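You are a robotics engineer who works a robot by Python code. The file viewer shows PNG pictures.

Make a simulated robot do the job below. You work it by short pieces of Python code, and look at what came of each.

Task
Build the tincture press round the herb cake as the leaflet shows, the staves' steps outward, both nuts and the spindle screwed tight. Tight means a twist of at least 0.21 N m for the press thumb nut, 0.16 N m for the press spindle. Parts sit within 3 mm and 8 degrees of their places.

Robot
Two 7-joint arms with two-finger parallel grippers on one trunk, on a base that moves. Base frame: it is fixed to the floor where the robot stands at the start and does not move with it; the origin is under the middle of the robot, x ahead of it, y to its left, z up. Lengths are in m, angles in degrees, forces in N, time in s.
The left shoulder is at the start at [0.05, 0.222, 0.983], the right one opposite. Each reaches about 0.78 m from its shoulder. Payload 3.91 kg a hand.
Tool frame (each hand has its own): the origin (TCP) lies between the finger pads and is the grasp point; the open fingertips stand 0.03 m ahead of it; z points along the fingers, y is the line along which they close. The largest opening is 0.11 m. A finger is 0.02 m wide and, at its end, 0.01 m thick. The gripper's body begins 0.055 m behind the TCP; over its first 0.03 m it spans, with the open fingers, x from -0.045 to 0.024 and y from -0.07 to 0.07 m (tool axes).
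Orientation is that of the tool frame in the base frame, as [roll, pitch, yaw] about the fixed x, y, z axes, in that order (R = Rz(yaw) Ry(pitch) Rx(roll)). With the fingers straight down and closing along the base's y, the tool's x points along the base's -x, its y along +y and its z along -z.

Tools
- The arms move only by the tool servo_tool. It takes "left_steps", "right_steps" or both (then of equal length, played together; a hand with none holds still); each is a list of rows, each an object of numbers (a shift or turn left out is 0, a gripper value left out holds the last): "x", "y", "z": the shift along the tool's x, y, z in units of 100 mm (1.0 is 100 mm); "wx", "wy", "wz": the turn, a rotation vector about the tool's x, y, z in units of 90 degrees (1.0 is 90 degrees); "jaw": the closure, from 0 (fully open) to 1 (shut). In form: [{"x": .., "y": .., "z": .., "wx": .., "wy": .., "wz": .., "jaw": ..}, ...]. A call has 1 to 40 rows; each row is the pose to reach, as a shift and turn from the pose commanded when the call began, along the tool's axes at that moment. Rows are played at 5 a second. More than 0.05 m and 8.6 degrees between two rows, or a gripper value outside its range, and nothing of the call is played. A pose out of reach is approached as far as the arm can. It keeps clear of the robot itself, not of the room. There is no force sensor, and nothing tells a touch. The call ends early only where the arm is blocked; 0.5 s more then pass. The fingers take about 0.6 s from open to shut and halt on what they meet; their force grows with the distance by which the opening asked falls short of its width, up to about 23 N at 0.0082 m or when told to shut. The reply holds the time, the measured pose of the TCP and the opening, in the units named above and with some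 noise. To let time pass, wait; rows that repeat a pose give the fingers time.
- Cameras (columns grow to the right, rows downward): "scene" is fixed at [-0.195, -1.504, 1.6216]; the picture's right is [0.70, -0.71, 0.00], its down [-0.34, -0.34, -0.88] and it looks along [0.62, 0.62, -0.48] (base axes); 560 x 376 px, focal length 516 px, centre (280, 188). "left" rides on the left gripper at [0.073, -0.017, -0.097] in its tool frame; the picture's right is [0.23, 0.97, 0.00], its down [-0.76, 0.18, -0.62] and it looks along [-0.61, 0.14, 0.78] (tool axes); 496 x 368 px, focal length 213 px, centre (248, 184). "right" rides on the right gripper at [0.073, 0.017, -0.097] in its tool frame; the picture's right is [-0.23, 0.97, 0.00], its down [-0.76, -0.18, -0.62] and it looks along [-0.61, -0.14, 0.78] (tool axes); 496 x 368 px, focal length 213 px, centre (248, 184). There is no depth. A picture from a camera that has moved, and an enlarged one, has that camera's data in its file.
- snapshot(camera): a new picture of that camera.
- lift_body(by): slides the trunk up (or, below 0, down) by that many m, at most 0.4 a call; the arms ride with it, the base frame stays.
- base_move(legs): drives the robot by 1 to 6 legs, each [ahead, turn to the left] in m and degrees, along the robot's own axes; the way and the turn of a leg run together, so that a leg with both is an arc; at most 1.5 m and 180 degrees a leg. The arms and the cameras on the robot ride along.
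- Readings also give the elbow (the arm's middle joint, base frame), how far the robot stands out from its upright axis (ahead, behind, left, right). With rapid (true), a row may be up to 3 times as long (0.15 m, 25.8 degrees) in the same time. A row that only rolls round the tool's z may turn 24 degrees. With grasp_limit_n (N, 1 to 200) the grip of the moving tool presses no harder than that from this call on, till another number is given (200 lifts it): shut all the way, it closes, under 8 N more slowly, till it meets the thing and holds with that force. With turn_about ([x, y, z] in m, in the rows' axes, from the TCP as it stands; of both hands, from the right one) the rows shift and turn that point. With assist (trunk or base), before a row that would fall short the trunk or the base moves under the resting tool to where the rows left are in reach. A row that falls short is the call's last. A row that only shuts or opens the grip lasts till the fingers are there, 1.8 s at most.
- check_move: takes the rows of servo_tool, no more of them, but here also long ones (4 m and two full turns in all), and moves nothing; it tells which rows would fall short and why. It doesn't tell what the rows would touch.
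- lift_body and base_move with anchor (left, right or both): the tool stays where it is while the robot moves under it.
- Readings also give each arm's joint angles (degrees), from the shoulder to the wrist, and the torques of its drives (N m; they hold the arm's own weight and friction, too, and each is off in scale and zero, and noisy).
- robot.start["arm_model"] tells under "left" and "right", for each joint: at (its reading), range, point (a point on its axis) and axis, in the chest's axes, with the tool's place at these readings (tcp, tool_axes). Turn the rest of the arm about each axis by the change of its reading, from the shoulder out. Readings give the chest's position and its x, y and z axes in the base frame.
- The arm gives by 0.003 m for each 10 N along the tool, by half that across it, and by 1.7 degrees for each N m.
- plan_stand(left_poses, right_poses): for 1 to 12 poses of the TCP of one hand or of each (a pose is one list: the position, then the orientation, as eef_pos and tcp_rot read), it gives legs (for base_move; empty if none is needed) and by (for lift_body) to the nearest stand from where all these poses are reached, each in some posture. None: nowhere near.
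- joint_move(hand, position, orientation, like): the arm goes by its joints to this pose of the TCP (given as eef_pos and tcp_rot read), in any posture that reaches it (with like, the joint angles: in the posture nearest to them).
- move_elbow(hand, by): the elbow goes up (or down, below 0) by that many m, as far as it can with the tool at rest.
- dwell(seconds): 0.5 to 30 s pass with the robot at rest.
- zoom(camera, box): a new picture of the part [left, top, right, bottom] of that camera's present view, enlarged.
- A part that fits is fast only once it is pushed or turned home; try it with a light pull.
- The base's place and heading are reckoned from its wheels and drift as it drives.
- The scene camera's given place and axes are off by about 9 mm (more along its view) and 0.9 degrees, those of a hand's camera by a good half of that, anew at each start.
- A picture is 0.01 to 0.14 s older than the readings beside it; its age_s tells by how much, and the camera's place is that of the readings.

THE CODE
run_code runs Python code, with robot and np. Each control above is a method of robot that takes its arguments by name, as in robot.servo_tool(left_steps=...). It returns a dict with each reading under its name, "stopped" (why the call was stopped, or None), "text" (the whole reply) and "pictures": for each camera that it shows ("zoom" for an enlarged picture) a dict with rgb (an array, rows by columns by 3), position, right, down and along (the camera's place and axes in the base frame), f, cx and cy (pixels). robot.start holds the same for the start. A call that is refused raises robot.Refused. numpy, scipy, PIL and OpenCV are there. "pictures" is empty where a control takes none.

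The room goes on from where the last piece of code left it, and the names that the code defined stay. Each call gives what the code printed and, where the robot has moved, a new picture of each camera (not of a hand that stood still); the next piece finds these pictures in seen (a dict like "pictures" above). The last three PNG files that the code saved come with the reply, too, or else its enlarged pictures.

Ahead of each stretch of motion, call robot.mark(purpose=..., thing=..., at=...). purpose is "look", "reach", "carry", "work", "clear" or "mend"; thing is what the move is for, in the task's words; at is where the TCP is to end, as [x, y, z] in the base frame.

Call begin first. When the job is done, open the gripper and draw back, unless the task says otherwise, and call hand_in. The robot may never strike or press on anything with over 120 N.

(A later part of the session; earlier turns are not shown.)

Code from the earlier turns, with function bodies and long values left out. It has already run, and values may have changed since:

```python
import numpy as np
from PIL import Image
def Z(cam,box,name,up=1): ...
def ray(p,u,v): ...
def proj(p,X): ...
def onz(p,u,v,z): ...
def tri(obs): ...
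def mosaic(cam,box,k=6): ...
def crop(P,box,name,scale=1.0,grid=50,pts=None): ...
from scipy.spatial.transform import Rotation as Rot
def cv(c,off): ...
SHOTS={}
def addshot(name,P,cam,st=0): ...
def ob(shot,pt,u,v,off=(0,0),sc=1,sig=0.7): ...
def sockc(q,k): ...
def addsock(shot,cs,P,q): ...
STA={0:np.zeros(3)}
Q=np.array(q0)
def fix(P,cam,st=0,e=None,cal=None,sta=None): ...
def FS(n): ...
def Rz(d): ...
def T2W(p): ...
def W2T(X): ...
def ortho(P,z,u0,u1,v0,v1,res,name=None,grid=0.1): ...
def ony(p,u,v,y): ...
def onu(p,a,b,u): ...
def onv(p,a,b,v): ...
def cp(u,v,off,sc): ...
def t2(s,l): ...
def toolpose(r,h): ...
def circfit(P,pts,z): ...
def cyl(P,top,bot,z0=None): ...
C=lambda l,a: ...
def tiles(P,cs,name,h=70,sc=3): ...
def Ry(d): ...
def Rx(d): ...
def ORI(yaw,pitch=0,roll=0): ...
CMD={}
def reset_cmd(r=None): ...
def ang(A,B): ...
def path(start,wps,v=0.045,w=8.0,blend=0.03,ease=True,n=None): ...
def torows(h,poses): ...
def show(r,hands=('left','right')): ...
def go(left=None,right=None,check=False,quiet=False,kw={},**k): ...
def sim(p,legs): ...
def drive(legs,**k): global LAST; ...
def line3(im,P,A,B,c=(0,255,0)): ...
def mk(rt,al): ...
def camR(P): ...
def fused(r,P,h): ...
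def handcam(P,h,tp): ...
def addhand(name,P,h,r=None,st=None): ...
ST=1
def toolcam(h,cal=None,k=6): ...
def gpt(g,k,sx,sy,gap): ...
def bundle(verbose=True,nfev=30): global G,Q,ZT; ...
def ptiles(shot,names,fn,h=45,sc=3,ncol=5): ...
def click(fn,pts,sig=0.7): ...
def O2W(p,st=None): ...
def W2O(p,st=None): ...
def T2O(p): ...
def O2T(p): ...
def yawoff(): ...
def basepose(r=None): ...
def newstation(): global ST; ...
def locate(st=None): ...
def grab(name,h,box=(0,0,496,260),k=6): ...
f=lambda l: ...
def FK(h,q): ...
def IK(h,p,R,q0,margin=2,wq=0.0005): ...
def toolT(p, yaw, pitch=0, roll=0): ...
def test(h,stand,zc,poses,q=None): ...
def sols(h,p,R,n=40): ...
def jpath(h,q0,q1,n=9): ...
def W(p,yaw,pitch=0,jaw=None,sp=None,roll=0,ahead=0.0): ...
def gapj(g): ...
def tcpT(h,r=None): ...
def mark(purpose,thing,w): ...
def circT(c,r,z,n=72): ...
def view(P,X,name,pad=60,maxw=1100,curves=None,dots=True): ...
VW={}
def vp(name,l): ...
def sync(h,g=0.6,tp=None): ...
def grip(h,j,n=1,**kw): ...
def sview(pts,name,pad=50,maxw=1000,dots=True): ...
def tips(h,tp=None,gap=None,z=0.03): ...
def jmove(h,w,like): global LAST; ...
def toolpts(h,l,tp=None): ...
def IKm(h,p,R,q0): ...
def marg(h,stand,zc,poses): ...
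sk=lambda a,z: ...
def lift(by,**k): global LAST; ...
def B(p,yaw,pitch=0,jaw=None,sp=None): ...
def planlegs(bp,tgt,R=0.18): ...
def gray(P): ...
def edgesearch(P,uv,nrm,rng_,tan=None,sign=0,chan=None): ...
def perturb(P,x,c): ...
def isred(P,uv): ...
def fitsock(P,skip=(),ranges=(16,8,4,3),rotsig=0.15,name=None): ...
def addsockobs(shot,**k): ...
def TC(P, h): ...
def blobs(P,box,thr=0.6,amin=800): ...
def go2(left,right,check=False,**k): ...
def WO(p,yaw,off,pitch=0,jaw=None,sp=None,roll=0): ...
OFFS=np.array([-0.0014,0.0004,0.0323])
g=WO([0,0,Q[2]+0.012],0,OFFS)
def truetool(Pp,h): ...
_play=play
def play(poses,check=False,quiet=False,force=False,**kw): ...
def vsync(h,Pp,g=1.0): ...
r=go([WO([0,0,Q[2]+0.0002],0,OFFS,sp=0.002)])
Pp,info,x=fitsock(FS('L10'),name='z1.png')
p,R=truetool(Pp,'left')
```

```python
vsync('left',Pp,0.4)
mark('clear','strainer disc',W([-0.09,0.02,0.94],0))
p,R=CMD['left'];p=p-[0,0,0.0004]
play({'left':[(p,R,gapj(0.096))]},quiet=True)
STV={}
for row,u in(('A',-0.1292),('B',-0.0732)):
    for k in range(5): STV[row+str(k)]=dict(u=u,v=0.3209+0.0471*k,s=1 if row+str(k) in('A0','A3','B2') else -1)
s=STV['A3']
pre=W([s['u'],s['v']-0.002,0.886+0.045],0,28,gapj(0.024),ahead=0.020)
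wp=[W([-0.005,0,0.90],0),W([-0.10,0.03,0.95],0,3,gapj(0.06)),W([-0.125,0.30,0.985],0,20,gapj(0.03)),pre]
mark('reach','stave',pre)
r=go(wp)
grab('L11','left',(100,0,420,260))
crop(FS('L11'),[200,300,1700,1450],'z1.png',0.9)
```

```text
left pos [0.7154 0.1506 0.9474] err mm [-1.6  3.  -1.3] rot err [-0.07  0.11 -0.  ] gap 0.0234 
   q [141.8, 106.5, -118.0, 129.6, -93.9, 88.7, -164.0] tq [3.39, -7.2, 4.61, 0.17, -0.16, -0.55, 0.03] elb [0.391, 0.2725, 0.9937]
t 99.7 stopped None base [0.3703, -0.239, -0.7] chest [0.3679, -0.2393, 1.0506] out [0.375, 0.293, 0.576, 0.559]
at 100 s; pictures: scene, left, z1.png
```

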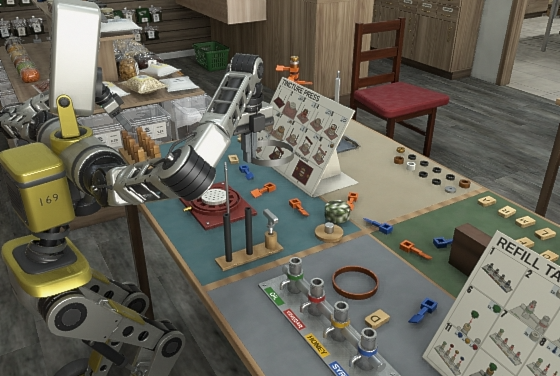

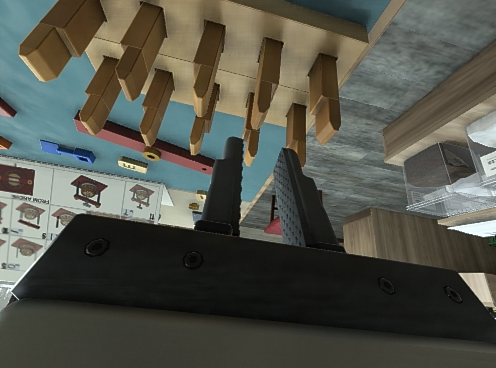

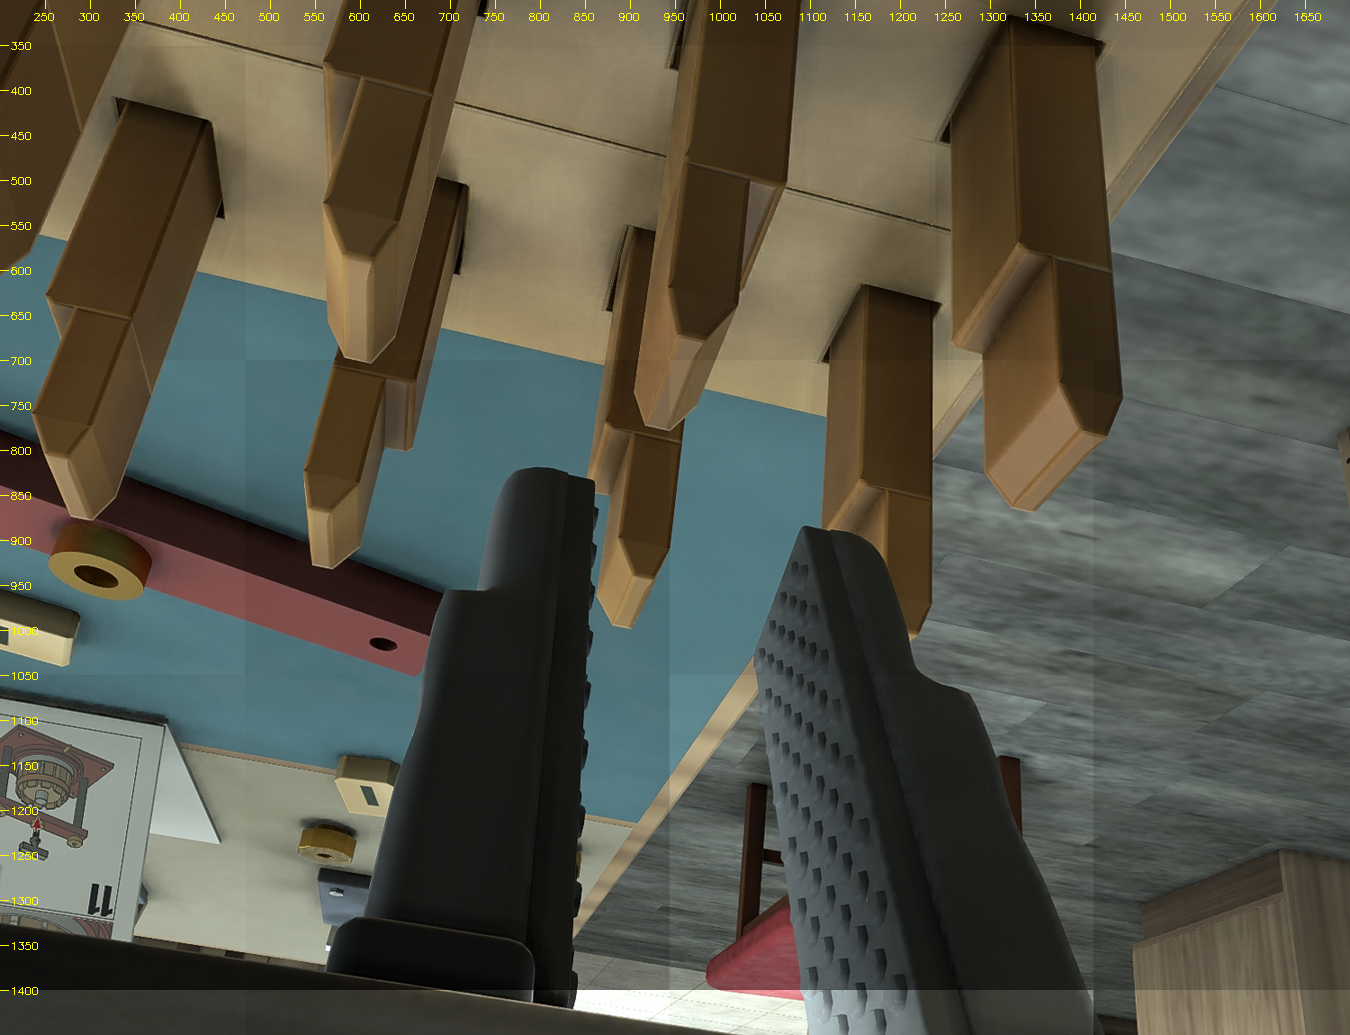

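```python
L11=grab('L11','left',(0,0,420,200))
crop(FS('L11'),[1450,150,2100,900],'z1.png',1.7)
crop(FS('L11'),[700,50,1350,800],'z2.png',1.7)
```

```text
at 100 s; pictures: z1.png, z2.png
```

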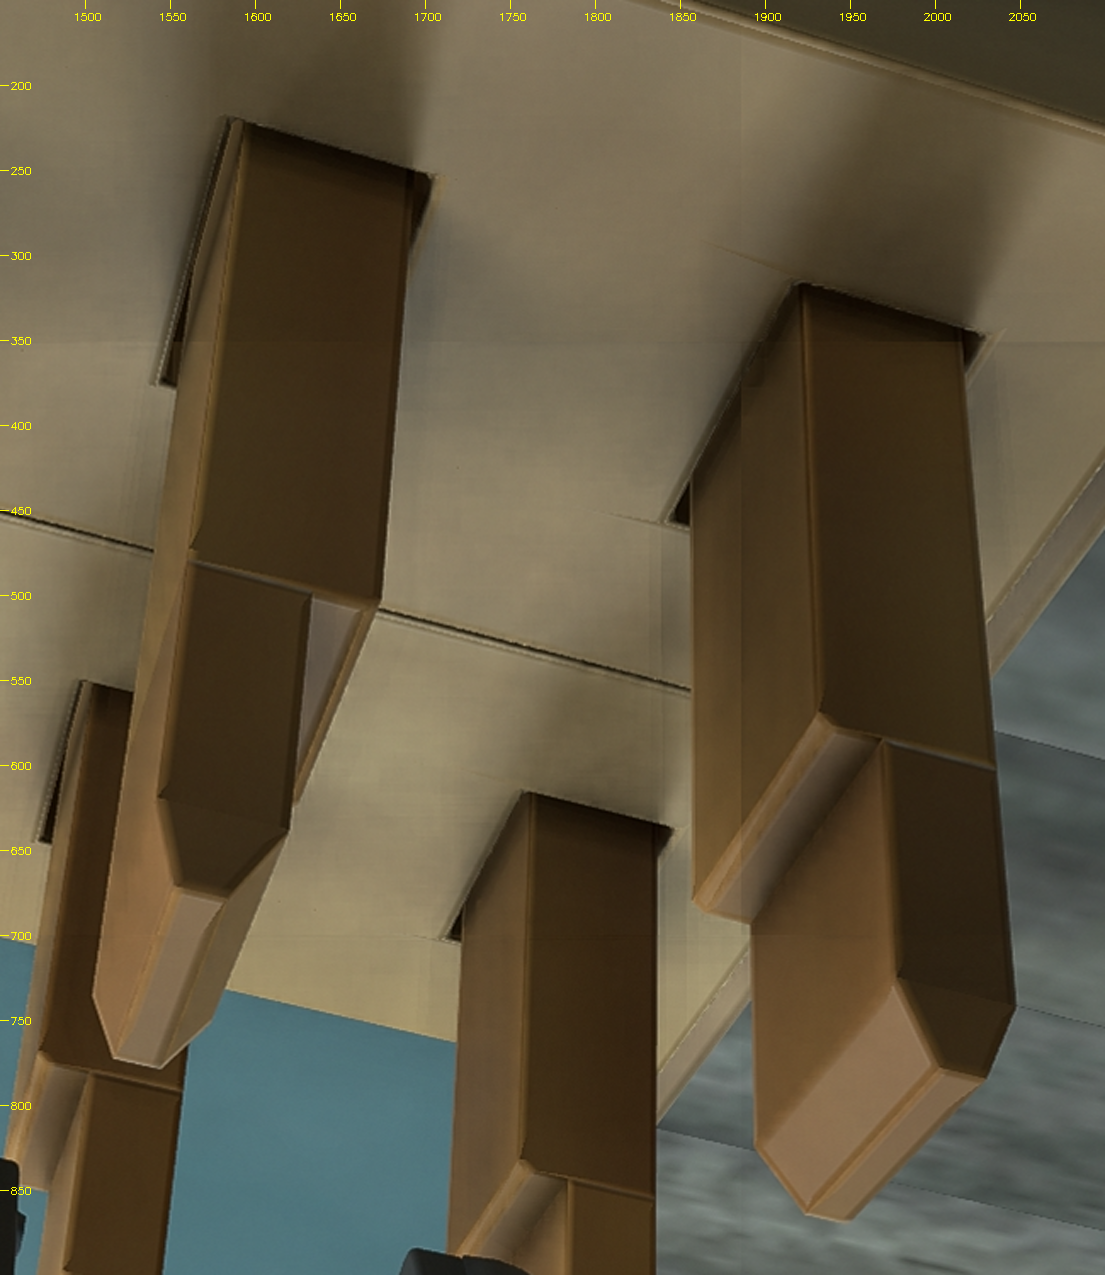

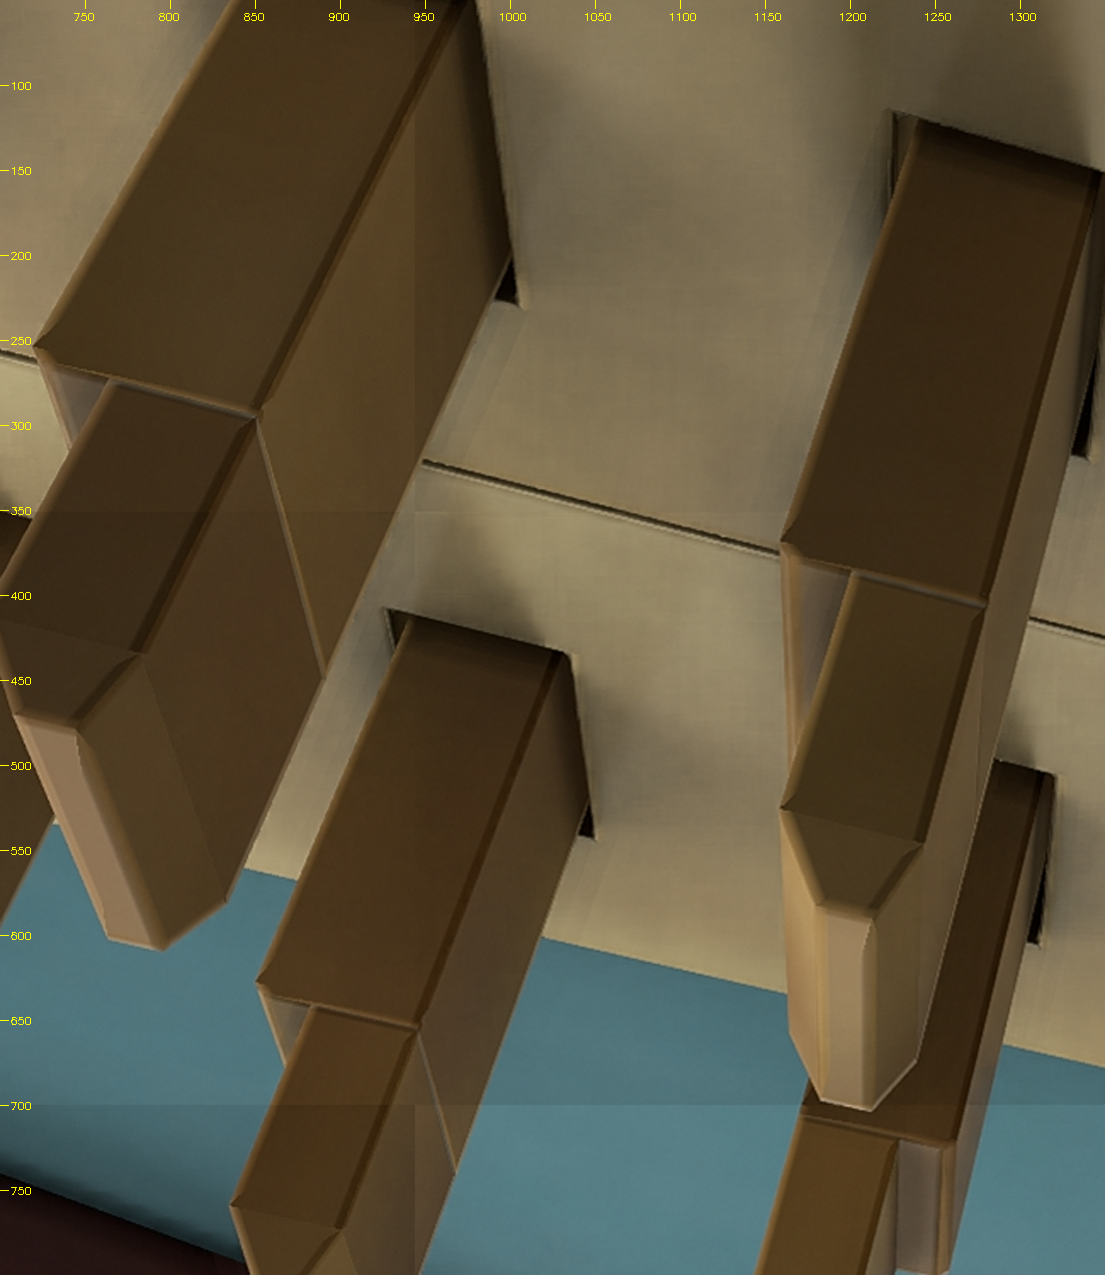

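```python
P=FS('L11');a=((1450,150),1.7);b=((700,50),1.7)
for n,p in(('A3 slot',(226,116)),('',(435,175)),('',(158,384)),('A4',(797,281)),('',(984,336)),('',(666,521)),('B4',(523,790)),('',(674,827)),('',(447,940)),('B3',(81,680)),('',(37,842))): print(n,W2T(onz(P,*cp(*p,*a),0.8223)))
for n,p in(('A2',(889,109)),('',(1090,459)),('B1',(386,608)),('',(595,839))): print(n,W2T(onz(P,*cp(*p,*b),0.8223)))
for n,p in(('A3 seam-',(190,561)),('step in',(311,595)),('step out',(381,605)),('tap-',(159,796)),('tap+',(290,829)),('top-',(175,885)),('top+',(229,897)),('foot-',(240,122)),('foot+',(413,171)),('A4 step',(820,714)),('in',(884,738)),('seam+',(996,769)),('tap-',(897,977)),('tap+',(1016,1005)),('top-',(939,1066)),('top+',(987,1078))): print(n,onu(P,*cp(*p,*a),-0.1382))
print('A3 top back',W2T(onz(P,*cp(113,1058,*a),0.8973)),W2T(onz(P,*cp(162,1068,*a),0.8973)),'A4 step back',W2T(onz(P,*cp(694,903,*a),0.868)))
```

```text
A3 slot [-0.1405  0.453   0.8223]
 [-0.1405  0.4699  0.8223]
 [-0.1176  0.4532  0.8223]
A4 [-0.1404  0.5002  0.8223]
 [-0.1403  0.5165  0.8223]
 [-0.1176  0.5     0.8223]
B4 [-0.0847  0.4999  0.8223]
 [-0.0848  0.5165  0.8223]
 [-0.0617  0.5003  0.8223]
B3 [-0.0847  0.4533  0.8223]
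 [-0.0618  0.4531  0.8223]
A2 [-0.1406  0.4062  0.8223]
 [-0.1179  0.4233  0.8223]
B1 [-0.0848  0.3596  0.8223]
 [-0.0622  0.3764  0.8223]
A3 seam- [-0.1382  0.455   0.8674]
step in [-0.1382  0.4638  0.8676]
step out [-0.1382  0.4688  0.8669]
tap- [-0.1382  0.4549  0.8891]
tap+ [-0.1382  0.4638  0.8892]
top- [-0.1382  0.4567  0.8961]
top+ [-0.1382  0.4603  0.8961]
foot- [-0.1382  0.4545  0.8187]
foot+ [-0.1382  0.4687  0.8187]
A4 step [-0.1382  0.5021  0.8664]
in [-0.1382  0.507   0.8672]
seam+ [-0.1382  0.5159  0.8674]
tap- [-0.1382  0.507   0.8893]
tap+ [-0.1382  0.5159  0.8892]
top- [-0.1382  0.5098  0.8961]
top+ [-0.1382  0.5133  0.8962]
A3 top back [-0.1217  0.4564  0.8973] [-0.1218  0.46    0.8973] A4 step back [-0.1197  0.5014  0.868 ]
at 100 s; pictures: none, as the robot has not moved
```

```python
for k in range(5):
    for row,u in(('A',-0.1291),('B',-0.0732)): STV[row+str(k)].update(u=u,v=0.4616+0.0469*(k-3))
s=STV['A3'];sync('left',0.5,SHOTS['L11']['tool'])
gp=np.array([s['u'],s['v']-0.0024*s['s'],0.886])
g=W(gp,0,28,ahead=0.020,sp=0.02)
r=go([g]);print(tcpT('left'),O2T(g[0]))
r=grip('left',1.0);tpg=toolpose(r,'left');print(tcpT('left'))
grab('L12','left',(100,0,420,200))
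u_=W(gp+[0,0,0.10],0,28,ahead=0.020)
mark('carry','stave',u_)
r=go([W(gp+[0,0,0.03],0,28,ahead=0.020,sp=0.02),u_])
grab('L13','left',(100,0,420,200))
crop(FS('L12'),[650,100,1300,1100],'z1.png',1.2);crop(FS('L13'),[650,100,1300,1100],'z2.png',1.2)
```

```text
left pos [0.7167 0.1462 0.9051] err mm [-0.2 -0.4  1.4] rot err [-0.16  0.13 -0.05] gap 0.0234 
   q [135.7, 109.0, -121.4, 131.6, -99.5, 81.5, -164.2] tq [3.49, -6.19, 5.15, 0.88, -0.14, -0.48, -0.02] elb [0.3797, 0.2682, 0.9825]
t 100.9 stopped None base [0.3703, -0.239, -0.7] chest [0.3693, -0.2407, 1.048] out [0.375, 0.293, 0.574, 0.559]
[-0.1386  0.4587  0.9051] [-0.1385  0.4592  0.9037]
left pos [0.7173 0.1461 0.906 ] err mm [ 0.4 -0.5  2.3] rot err [-0.16  0.13 -0.05] gap 0.0079 
   q [135.8, 108.9, -121.3, 131.6, -99.4, 81.6, -164.2] tq [3.74, -7.02, 5.17, 0.41, -0.07, -0.48, 0.02] elb [0.3797, 0.2682, 0.9825]
t 101.4 stopped None base [0.3703, -0.239, -0.7] chest [0.3693, -0.2406, 1.0481] out [0.375, 0.293, 0.574, 0.559]
[-0.138   0.4588  0.906 ]
left pos [0.7165 0.1463 1.0021] err mm [-0.4 -0.3 -1.6] rot err [-0.14  0.23 -0.05] gap 0.0079 
   q [139.9, 99.2, -107.1, 125.9, -85.7, 93.9, -161.0] tq [4.45, -6.6, 5.24, -0.5, 0.0, -0.35, 0.06] elb [0.4128, 0.2772, 1.0233]
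t 102.8 stopped None base [0.3703, -0.239, -0.7] chest [0.3693, -0.2406, 1.0481] out [0.375, 0.293, 0.58, 0.559]
at 103 s; pictures: scene, left, z1.png, z2.png
```

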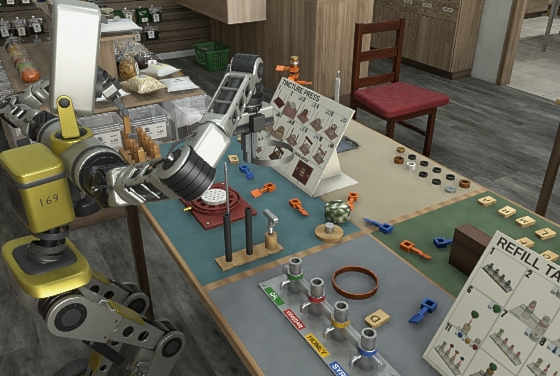

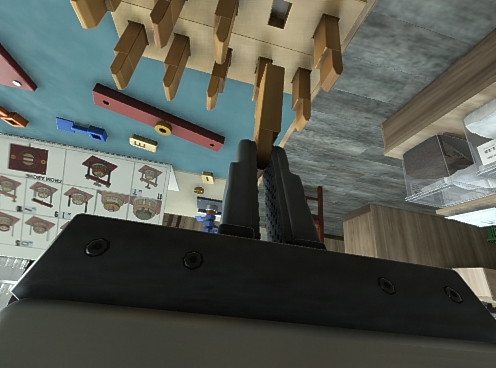

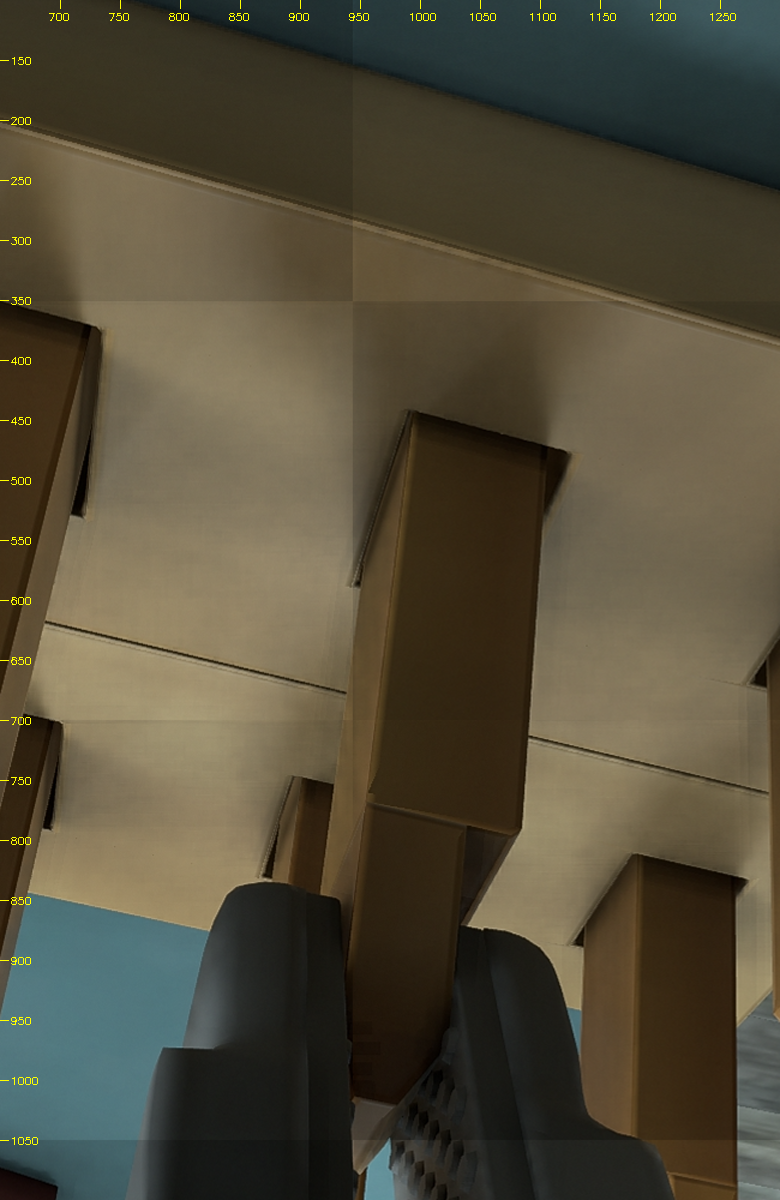

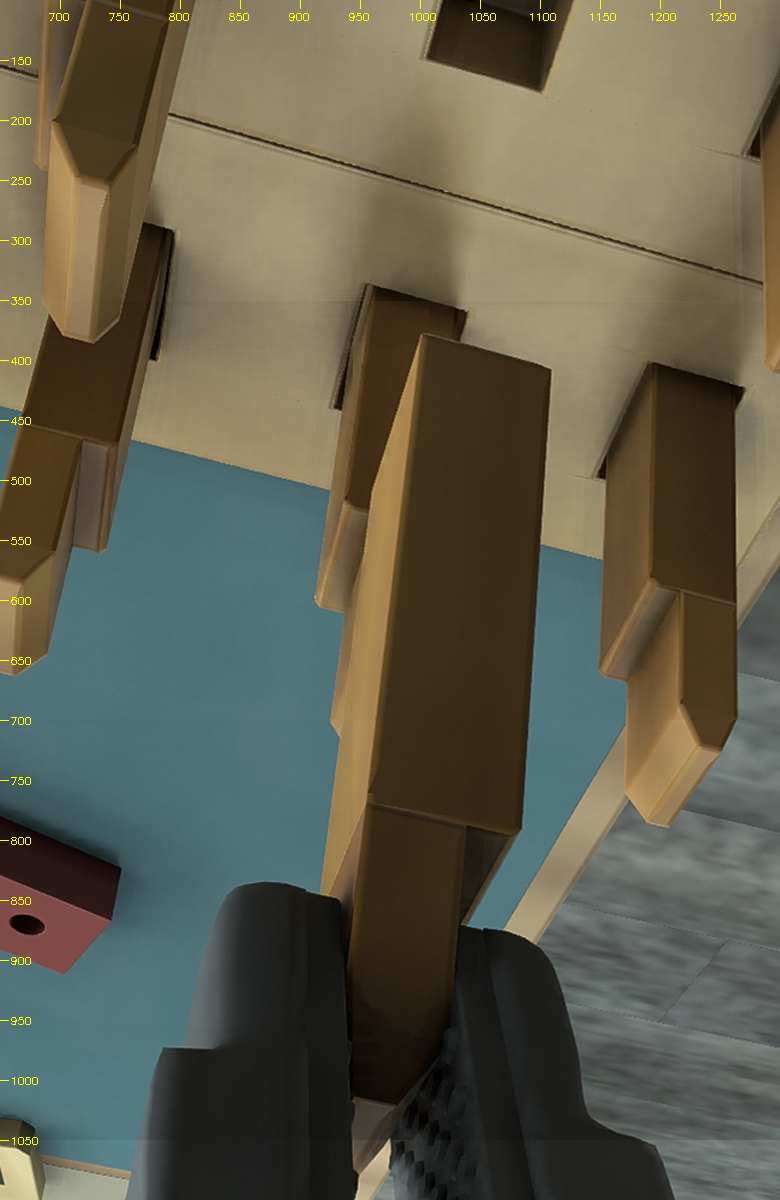

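```python
PS=sview(np.array([T2W([s['u']+du,s['v']+dv,z+0.096]) for du in(-0.01,0.01) for dv in(-0.007,0.007) for z in(0.803,0.8675,0.897)]),'z1.png',pad=40)
print(VW['z1.png'][1:])
```

```text
((11, 10), 4)
at 103 s; pictures: z1.png
```

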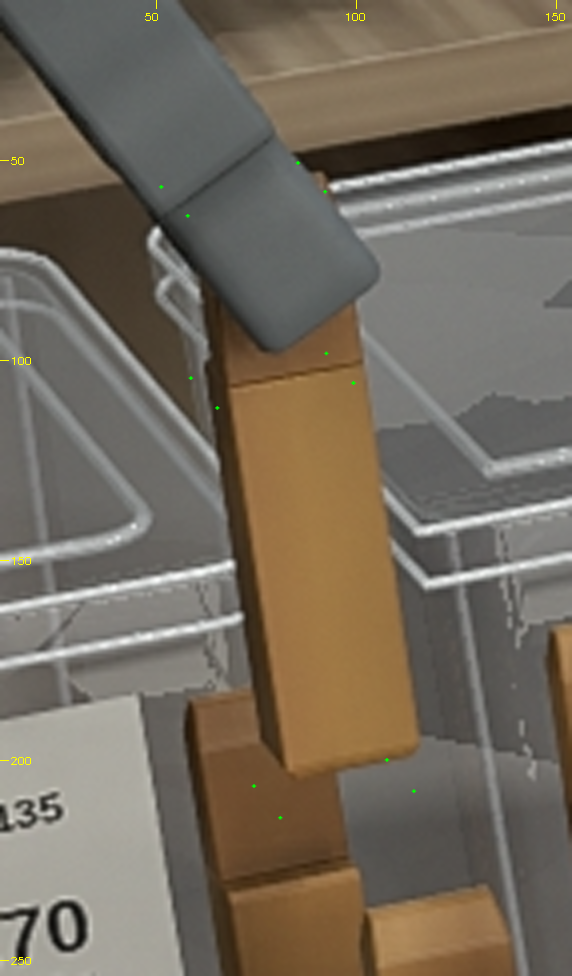

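```python
P=FS('L12');a=((650,100),1.2)
for n,p in(('slot',(410,409)),('',(571,452)),('',(352,586)),('B3',(291,776)),('',(259,878)),('B4',(637,854)),('',(746,880)),('',(571,945)),('A2',(101,327)),('',(85,517))): print(n,W2T(onz(P,*cp(*p,*a),0.8223)))
for uf in(-0.1391,):
  for n,p in(('seam-',(367,803)),('seam+',(521,832)),('in',(465,826)),('top-',(355,1097)),('top+',(399,1103)),('foot-',(421,334)),('foot+',(551,369))): print(n,onu(P,*cp(*p,*a),uf))
print('foot back',onv(P,*cp(372,490,*a),0.4546))
print(SHOTS['L12']['tool'][0],O2T(SHOTS['L12']['tool'][0]),np.degrees(Rot.from_matrix(SHOTS['L12']['tool'][1]@ORI(yawoff(),28).T).as_rotvec()))
for p in((230,385),(363,365),(288,778),(419,752)): print(onv(PS,*vp('z1.png',[p])[0],0.4546))
```

```text
slot [-0.1394  0.4533  0.8223]
 [-0.1393  0.4699  0.8223]
 [-0.1163  0.4531  0.8223]
B3 [-0.083   0.4529  0.8223]
 [-0.0599  0.4529  0.8223]
B4 [-0.0831  0.5008  0.8223]
 [-0.0829  0.5167  0.8223]
 [-0.0601  0.5003  0.8223]
A2 [-0.1395  0.4228  0.8223]
 [-0.1167  0.4231  0.8223]
seam- [-0.1391  0.4536  0.8702]
seam+ [-0.1391  0.4673  0.8695]
in [-0.1391  0.4623  0.8702]
top- [-0.1391  0.4554  0.8983]
top+ [-0.1391  0.4589  0.898 ]
foot- [-0.1391  0.4536  0.8109]
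foot+ [-0.1391  0.4674  0.8109]
foot back [-0.1117  0.4546  0.8017]
[0.7175 0.1455 0.9058] [-0.1377  0.4582  0.9058] [-0.1187  0.1167  0.0068]
[-0.1368  0.4546  0.9666]
[-0.1173  0.4546  0.966 ]
[-0.1371  0.4546  0.9049]
[-0.1175  0.4546  0.905 ]
at 103 s; pictures: none, as the robot has not moved
```

```python
RT=ORI(0,28)
OFF=RT.T@(np.array([-0.1289,0.4585+0.0025,0.8045])-[-0.1385,0.4585,0.9052]);print(OFF)
def sockpos(al,h): return [Q[4]*np.cos(np.radians(al)),Q[4]*np.sin(np.radians(al)),Q[2]+h]
sync('left',0.3)
g=WO(sockpos(90,0.007),0,OFF,28,sp=0.025)
wp=[WO([-0.125,0.42,0.92],0,OFF,28),WO([-0.10,0.22,0.915],0,OFF,28),WO([-0.06,0.06,0.875],0,OFF,28),WO(sockpos(90,0.025),0,OFF,28,sp=0.035),g]
mark('carry','stave',g)
r=go(wp)
grab('L14','left',(60,0,380,200))
Pp,info,x=fitsock(FS('L14'));print(info)
p,R=truetool(Pp,'left');print(W2T(p+R@OFF),np.degrees(Rot.from_matrix(R@ORI(Q[3],28).T).as_rotvec()))
def stavepts(p,R,OFF,Rst,zs=(0,0.0015,0.063)):
    return np.array([p+R@(OFF+Rst@np.array([a*0.01,b*0.007,z])) for a in(-1,1) for b in(-1,1) for z in zs])
X=np.vstack([sockc(Q,90),sockc(Q,126),sockc(Q,54),stavepts(p,R,OFF,RT.T)])
view(Pp,X,'z1.png');sview(X,'z2.png');
```

```text
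[0.0388 0.0025 0.0934]
left pos [ 0.7686 -0.284   0.9357] err mm [ 1.2 -1.3  1.5] rot err [-0.16  0.13 -0.05] gap 0.0079 
   q [125.0, 7.8, -110.7, 111.4, -91.2, 64.4, -86.1] tq [10.91, 3.07, 4.53, -2.2, -0.42, -0.03, 0.05] elb [0.6726, 0.0023, 1.213]
t 105.8 stopped None base [0.3703, -0.239, -0.7] chest [0.3692, -0.2401, 1.0475] out [0.424, 0.293, 0.308, 0.559]
{'n': 78, 'inl': 63, 'med': 0.4, 'd': array([ 0.61,  0.3 , -0.35]), 'rot': array([-0.05,  0.13,  0.03]), 'ks': [126, -90, -54, -18, 18]}
[0.002  0.048  0.8355] [-0.1958  0.2974  0.0182]
at 106 s; pictures: scene, left, z1.png, z2.png
```

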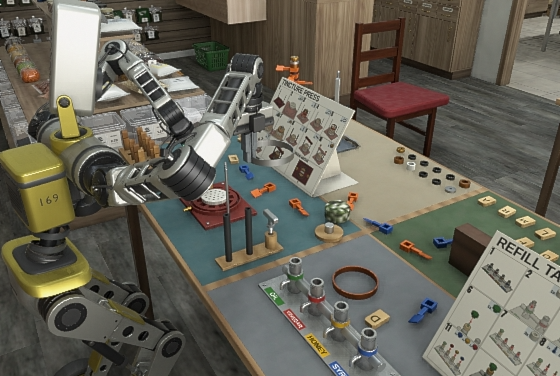

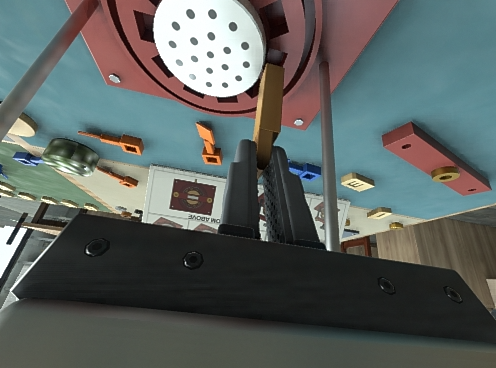

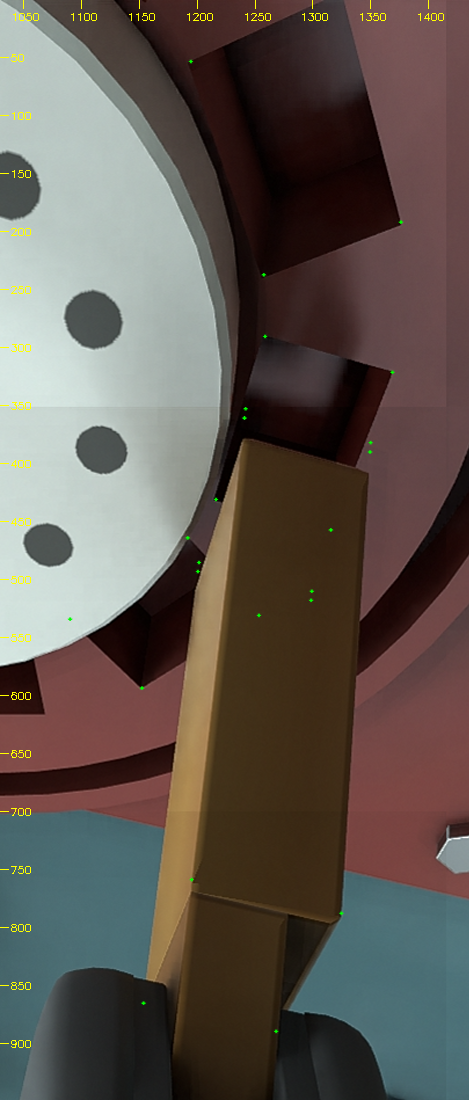

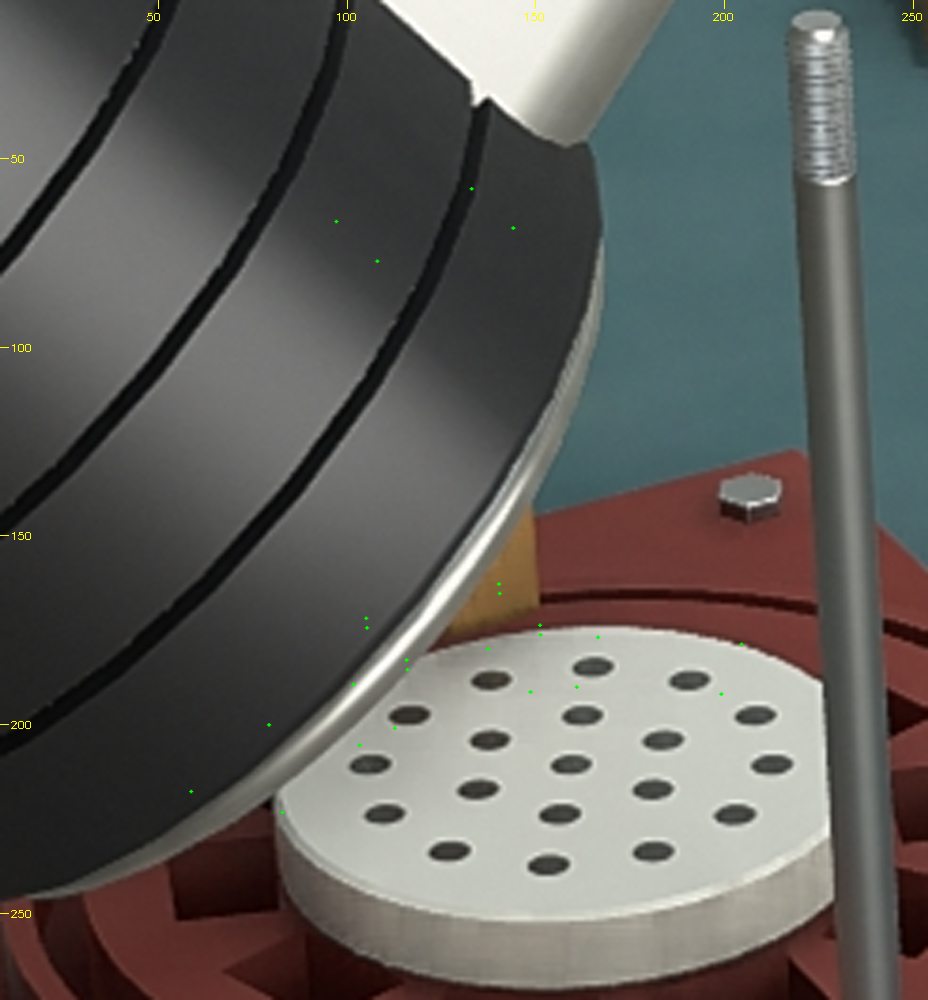

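```python
OFF=OFF+RT.T@np.array([-0.0004,0,0.0025])
vsync('left',Pp,0.8)
r=go([WO(sockpos(90,0.0015),0,OFF,28,sp=0.005)])
grab('L14','left',(60,0,380,200))
Pp,info,x=fitsock(FS('L14'));print(info)
p,R=truetool(Pp,'left');print(W2T(p+R@OFF),np.degrees(Rot.from_matrix(R@ORI(Q[3],28).T).as_rotvec()))
X=np.vstack([sockc(Q,90),stavepts(p,R,OFF,RT.T,(0,0.0025,0.062))])
view(Pp,X,'z1.png')
```

```text
left pos [ 0.7675 -0.2829  0.9272] err mm [-0.3 -0.1  1. ] rot err [ 0.26 -0.05  0.09] gap 0.0079 
   q [124.3, 7.2, -111.6, 112.0, -92.9, 64.1, -84.5] tq [10.44, 2.46, 4.77, -2.72, -0.33, 0.02, -0.05] elb [0.6725, -0.004, 1.2085]
t 106.6 stopped None base [0.3703, -0.239, -0.7] chest [0.3692, -0.24, 1.0475] out [0.423, 0.293, 0.306, 0.559]
{'n': 75, 'inl': 61, 'med': 0.51, 'd': array([ 0.52,  0.17, -0.3 ]), 'rot': array([-0.18,  0.06, -0.09]), 'ks': [126, -90, -54, -18, 18]}
[0.0009 0.0496 0.8283] [ 0.0906 -0.1228 -0.0132]
at 107 s; pictures: scene, left, z1.png
```

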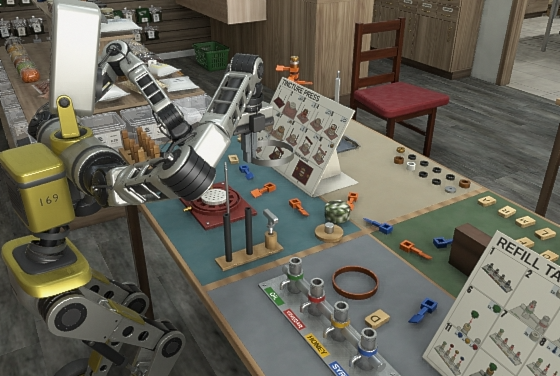

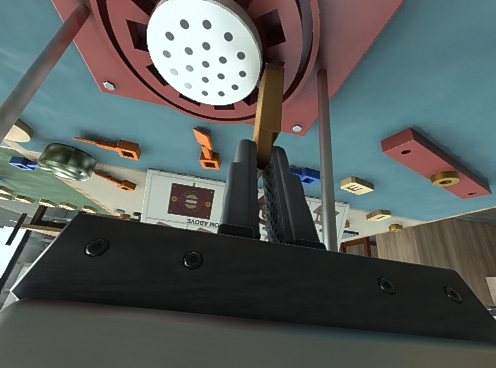

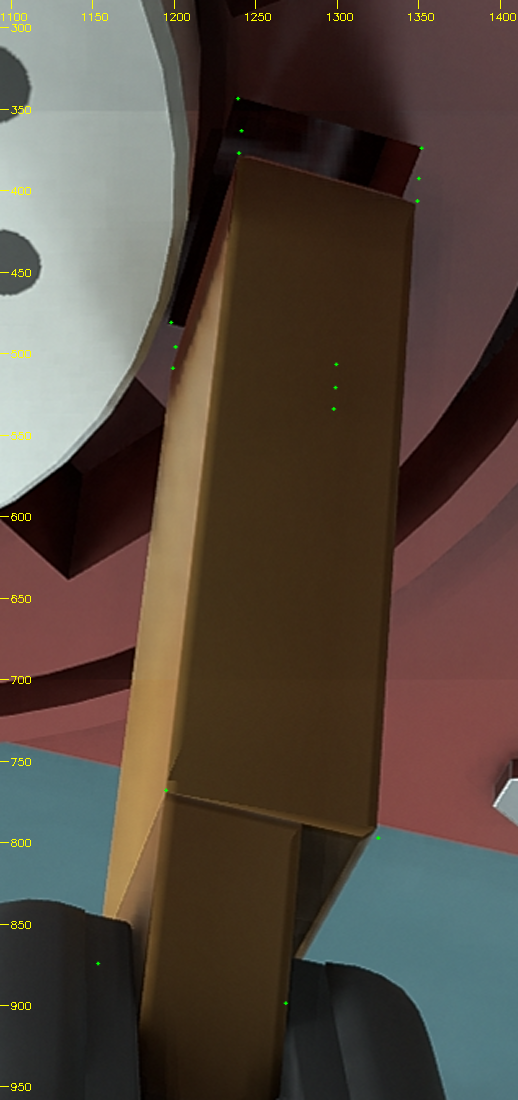

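```python
vsync('left',Pp,0.7)
mark('work','stave',WO(sockpos(90,-0.0146),0,OFF,28))
r=go([WO(sockpos(90,-0.007),0,OFF,28,sp=0.003)])
grab('L14','left',(60,0,380,200))
Pp,info,x=fitsock(FS('L14'));print(info)
p,R=truetool(Pp,'left');print(W2T(p+R@OFF),np.degrees(Rot.from_matrix(R@ORI(Q[3],28).T).as_rotvec()))
X=np.vstack([sockc(Q,90),stavepts(p,R,OFF,RT.T,(0,0.0025,0.062))])
view(Pp,X,'z1.png')
```

```text
left pos [ 0.7665 -0.2821  0.925 ] err mm [-1.3  0.7  7.3] rot err [ 0.09 -0.93  0.09] gap 0.0079 
   q [124.1, 7.1, -112.0, 112.6, -94.4, 63.8, -83.2] tq [5.72, 1.1, 0.55, -0.23, 0.7, -0.23, 0.06] elb [0.6734, -0.0021, 1.2088]
t 107.6 stopped None base [0.3703, -0.239, -0.7] chest [0.369, -0.2391, 1.0497] out [0.423, 0.293, 0.306, 0.559]
{'n': 75, 'inl': 60, 'med': 0.58, 'd': array([ 0.5 ,  0.62, -0.33]), 'rot': array([-0.19,  0.05, -0.1 ]), 'ks': [126, -90, -54, -18, 18]}
[0.0016 0.0495 0.8259] [-0.1997 -0.9037 -0.0562]
at 108 s; pictures: scene, z1.png
```

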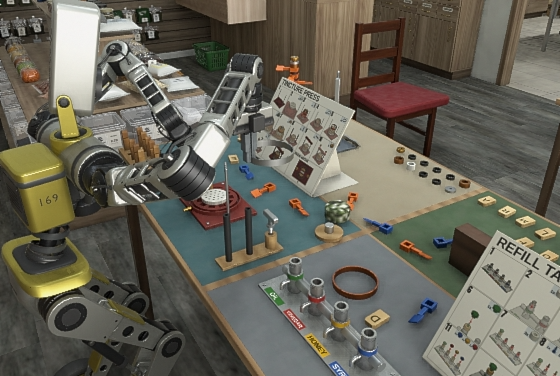

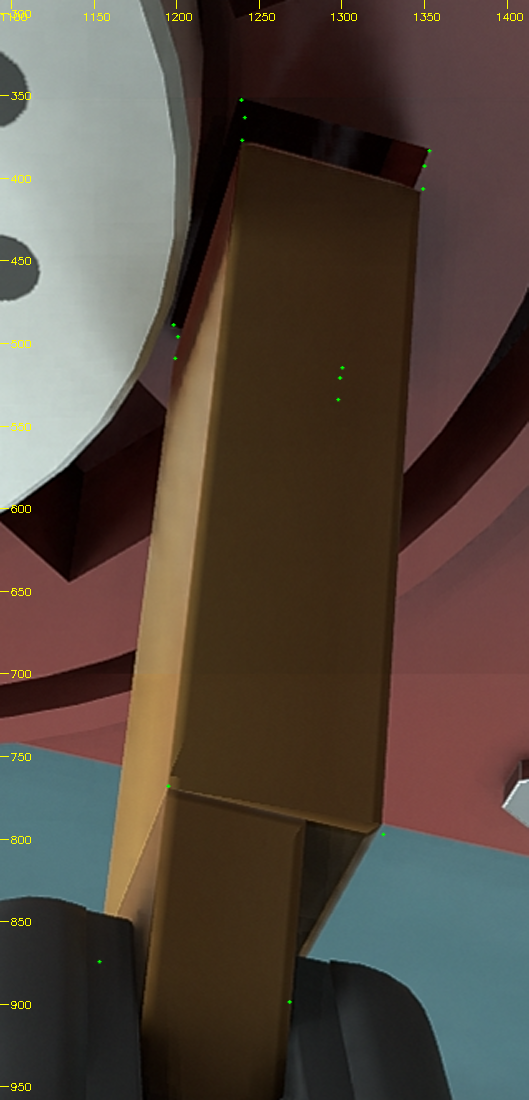

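```python
im=crop(Pp,[1170,320,1390,580],None,4.5,0)
im=np.clip((im/255.)**0.55*255*1.15,0,255).astype(np.uint8);Image.fromarray(im).save('z1.png')
sview(X,'z2.png');
```

```text
at 108 s; pictures: z1.png, z2.png
```

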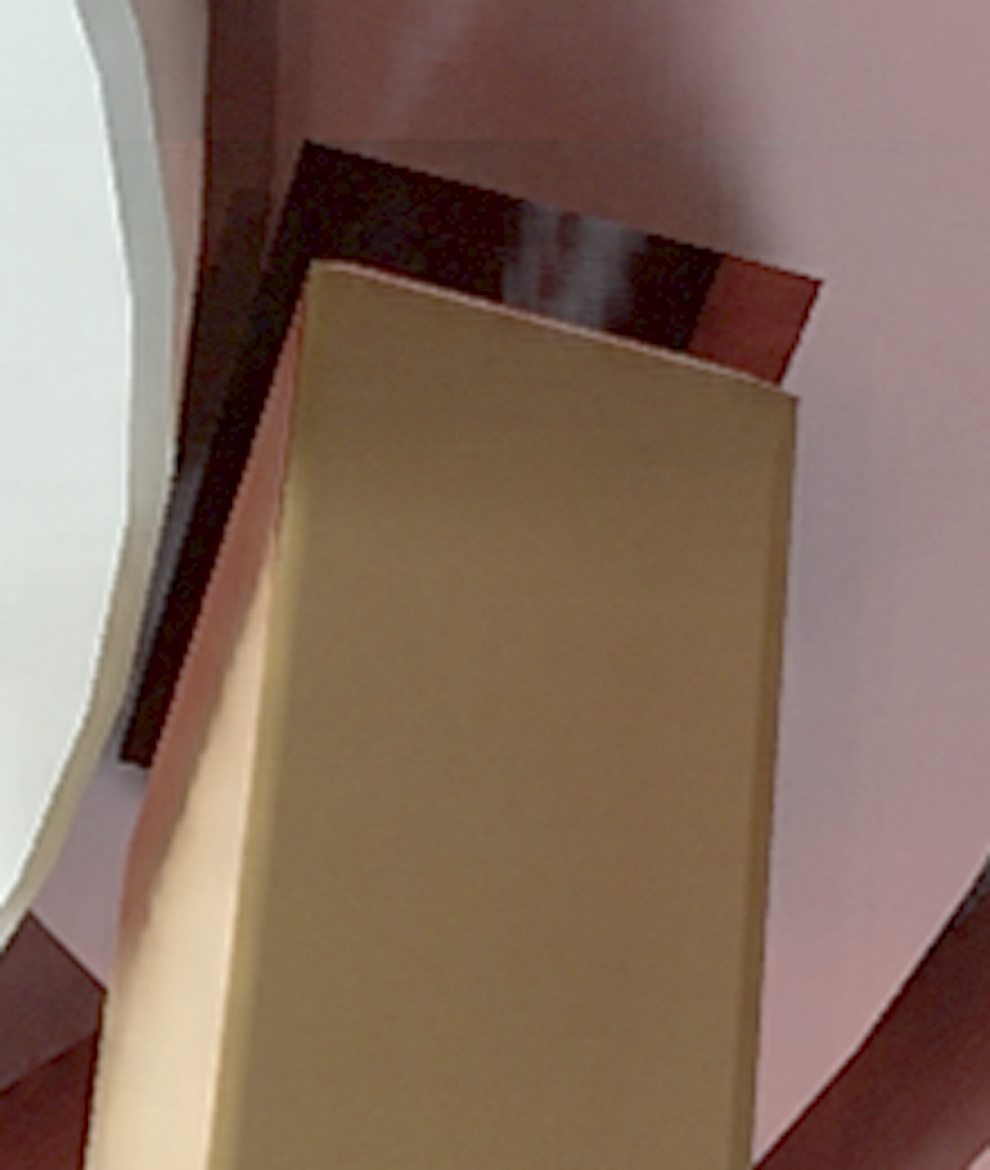

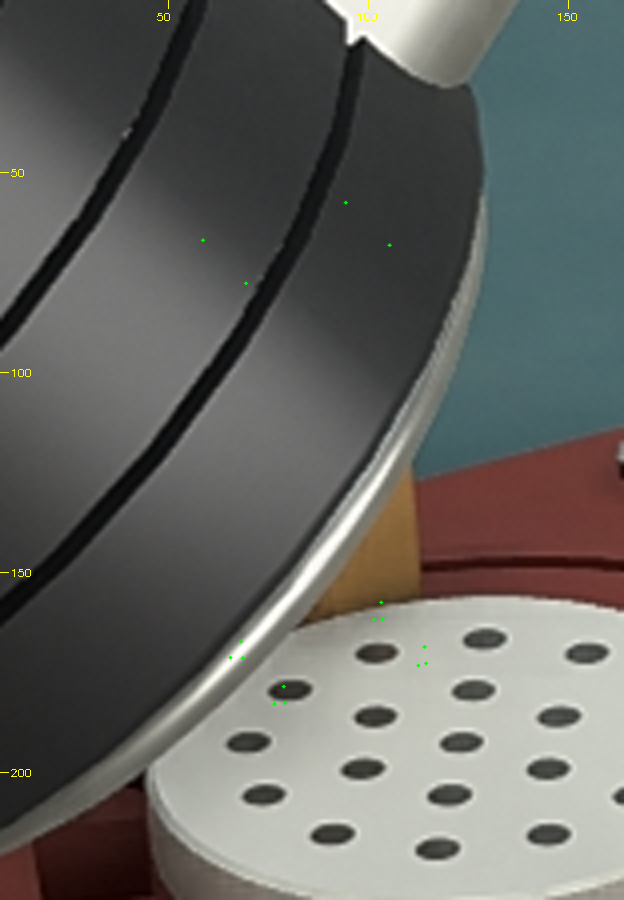

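```python
mark('mend','stave',WO(sockpos(90,0),0,OFF,28))
OFF=OFF+RT.T@np.array([0.0008,0,0.0003])
t=np.array(sockpos(90,0.0005))+[-0.0004,-0.0003,0]
r=go([WO(t,0,OFF,28,sp=0.005)])
def look(al,RT,OFF,yaw,pitch,box=(60,0,380,200),pic=True):
    grab('L14','left',box)
    Pp,info,x=fitsock(FS('L14'))
    p,R=truetool(Pp,'left');f=W2T(p+R@OFF);print(info,'\nfoot err mm',np.round((f-sockpos(al,0))*1e3,2),'rot',np.round(np.degrees(Rot.from_matrix(Rz(-Q[3])@R@ORI(yaw,pitch).T@Rz(0) if False else Rz(-Q[3])@R@ORI(yaw,pitch).T).as_rotvec()),2))
    if pic:
        X=np.vstack([sockc(Q,al),stavepts(p,R,OFF,RT.T,(0,0.0025))]);view(Pp,X,'z1.png',pad=50)
    return Pp,f
Pp,f=look(90,RT,OFF,0,28)
```

```text
left pos [ 0.7661 -0.2814  0.925 ] err mm [-0.4  1.5  0.1] rot err [ 0.26 -0.05  0.09] gap 0.0079 
   q [124.7, 7.0, -112.4, 112.4, -93.0, 63.2, -84.0] tq [10.32, 2.21, 4.71, -2.71, -0.3, 0.09, -0.03] elb [0.6733, -0.0025, 1.2129]
t 108.4 stopped None base [0.3703, -0.239, -0.7] chest [0.3699, -0.2395, 1.0499] out [0.422, 0.293, 0.306, 0.559]
{'n': 75, 'inl': 62, 'med': 0.57, 'd': array([ 1.12, -0.23, -0.79]), 'rot': array([-0.15, -0.04, -0.14]), 'ks': [-126, 126, -90, -54, -18, 18, 54]} 
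foot err mm [ 0.59  1.04 -0.38] rot [ 0.08 -0.12 -0.05]
at 108 s; pictures: scene, z1.png
```

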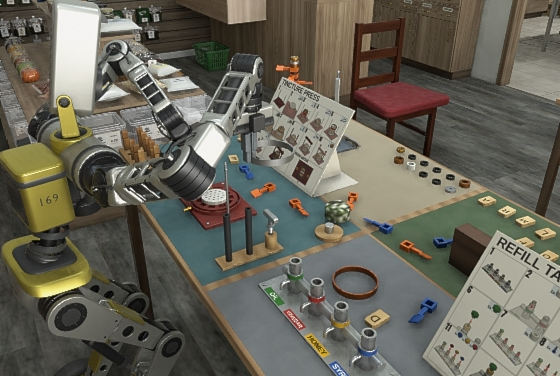

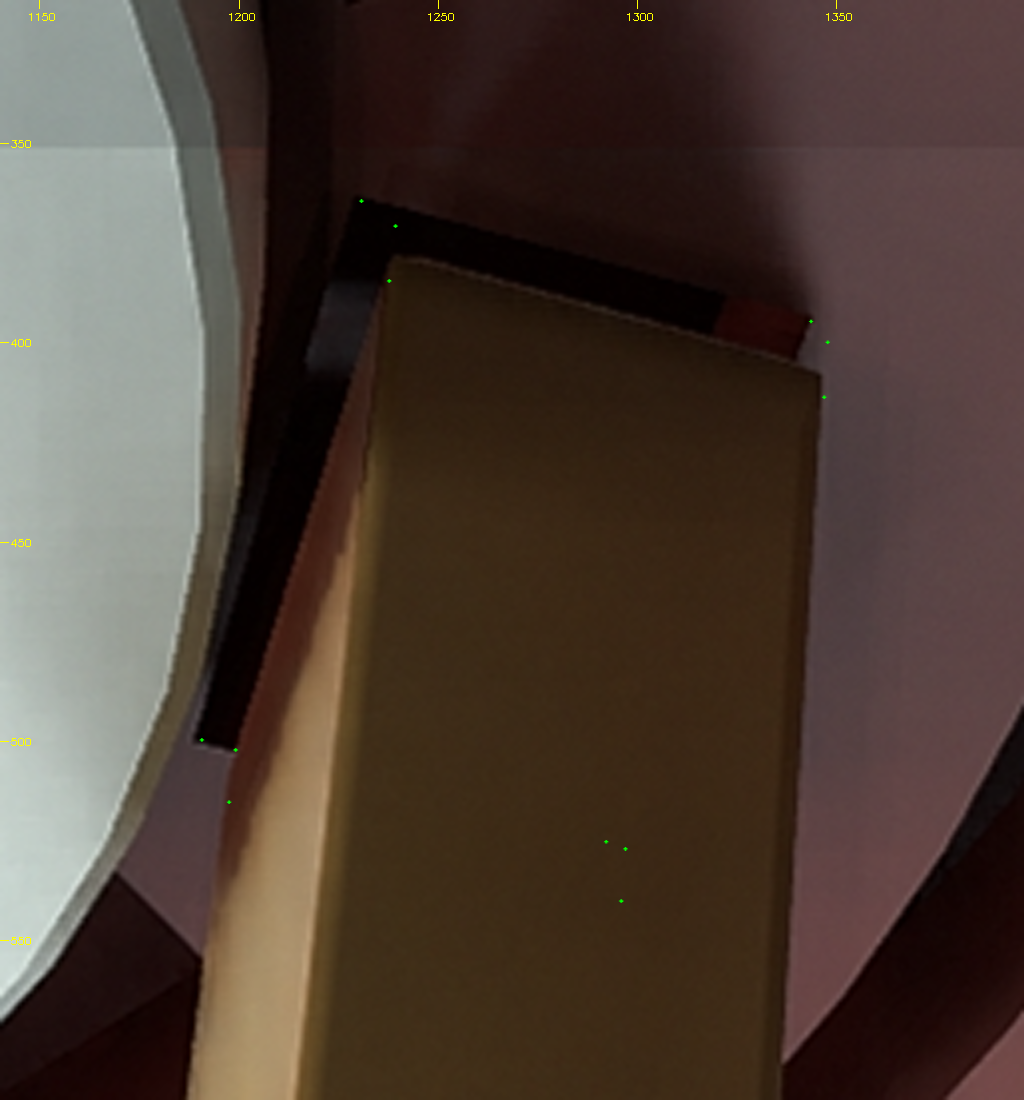

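```python
vsync('left',Pp,0.9)
mark('work','stave',WO(sockpos(90,-0.0146),0,OFF,28))
ps=[WO(sockpos(90,h),0,OFF,28)[:2]+(1.0,) for h in(0.0002,-0.0008,-0.0025,-0.0045)]
r=play({'left':ps})
Pp,f=look(90,RT,OFF,0,28)
```

```text
left pos [ 0.7654 -0.2833  0.9196] err mm [-1.6 -0.6 -0.3] rot err [ 0.26 -0.05  0.09] gap 0.0079 
   q [124.2, 6.5, -112.7, 112.3, -93.6, 63.1, -83.3] tq [10.18, 2.57, 5.43, -2.49, -0.2, -0.28, 0.0] elb [0.6757, -0.0102, 1.2098]
t 109.7 stopped None base [0.3703, -0.239, -0.7] chest [0.3701, -0.2396, 1.0501] out [0.421, 0.293, 0.304, 0.559]
{'n': 75, 'inl': 60, 'med': 0.48, 'd': array([ 0.75,  0.6 , -0.17]), 'rot': array([-0.19, -0.08, -0.09]), 'ks': [-126, 126, -90, -54, -18, 18]} 
foot err mm [ 0.15 -0.28 -5.28] rot [ 0.07 -0.11 -0.03]
at 110 s; pictures: scene, left, z1.png
```

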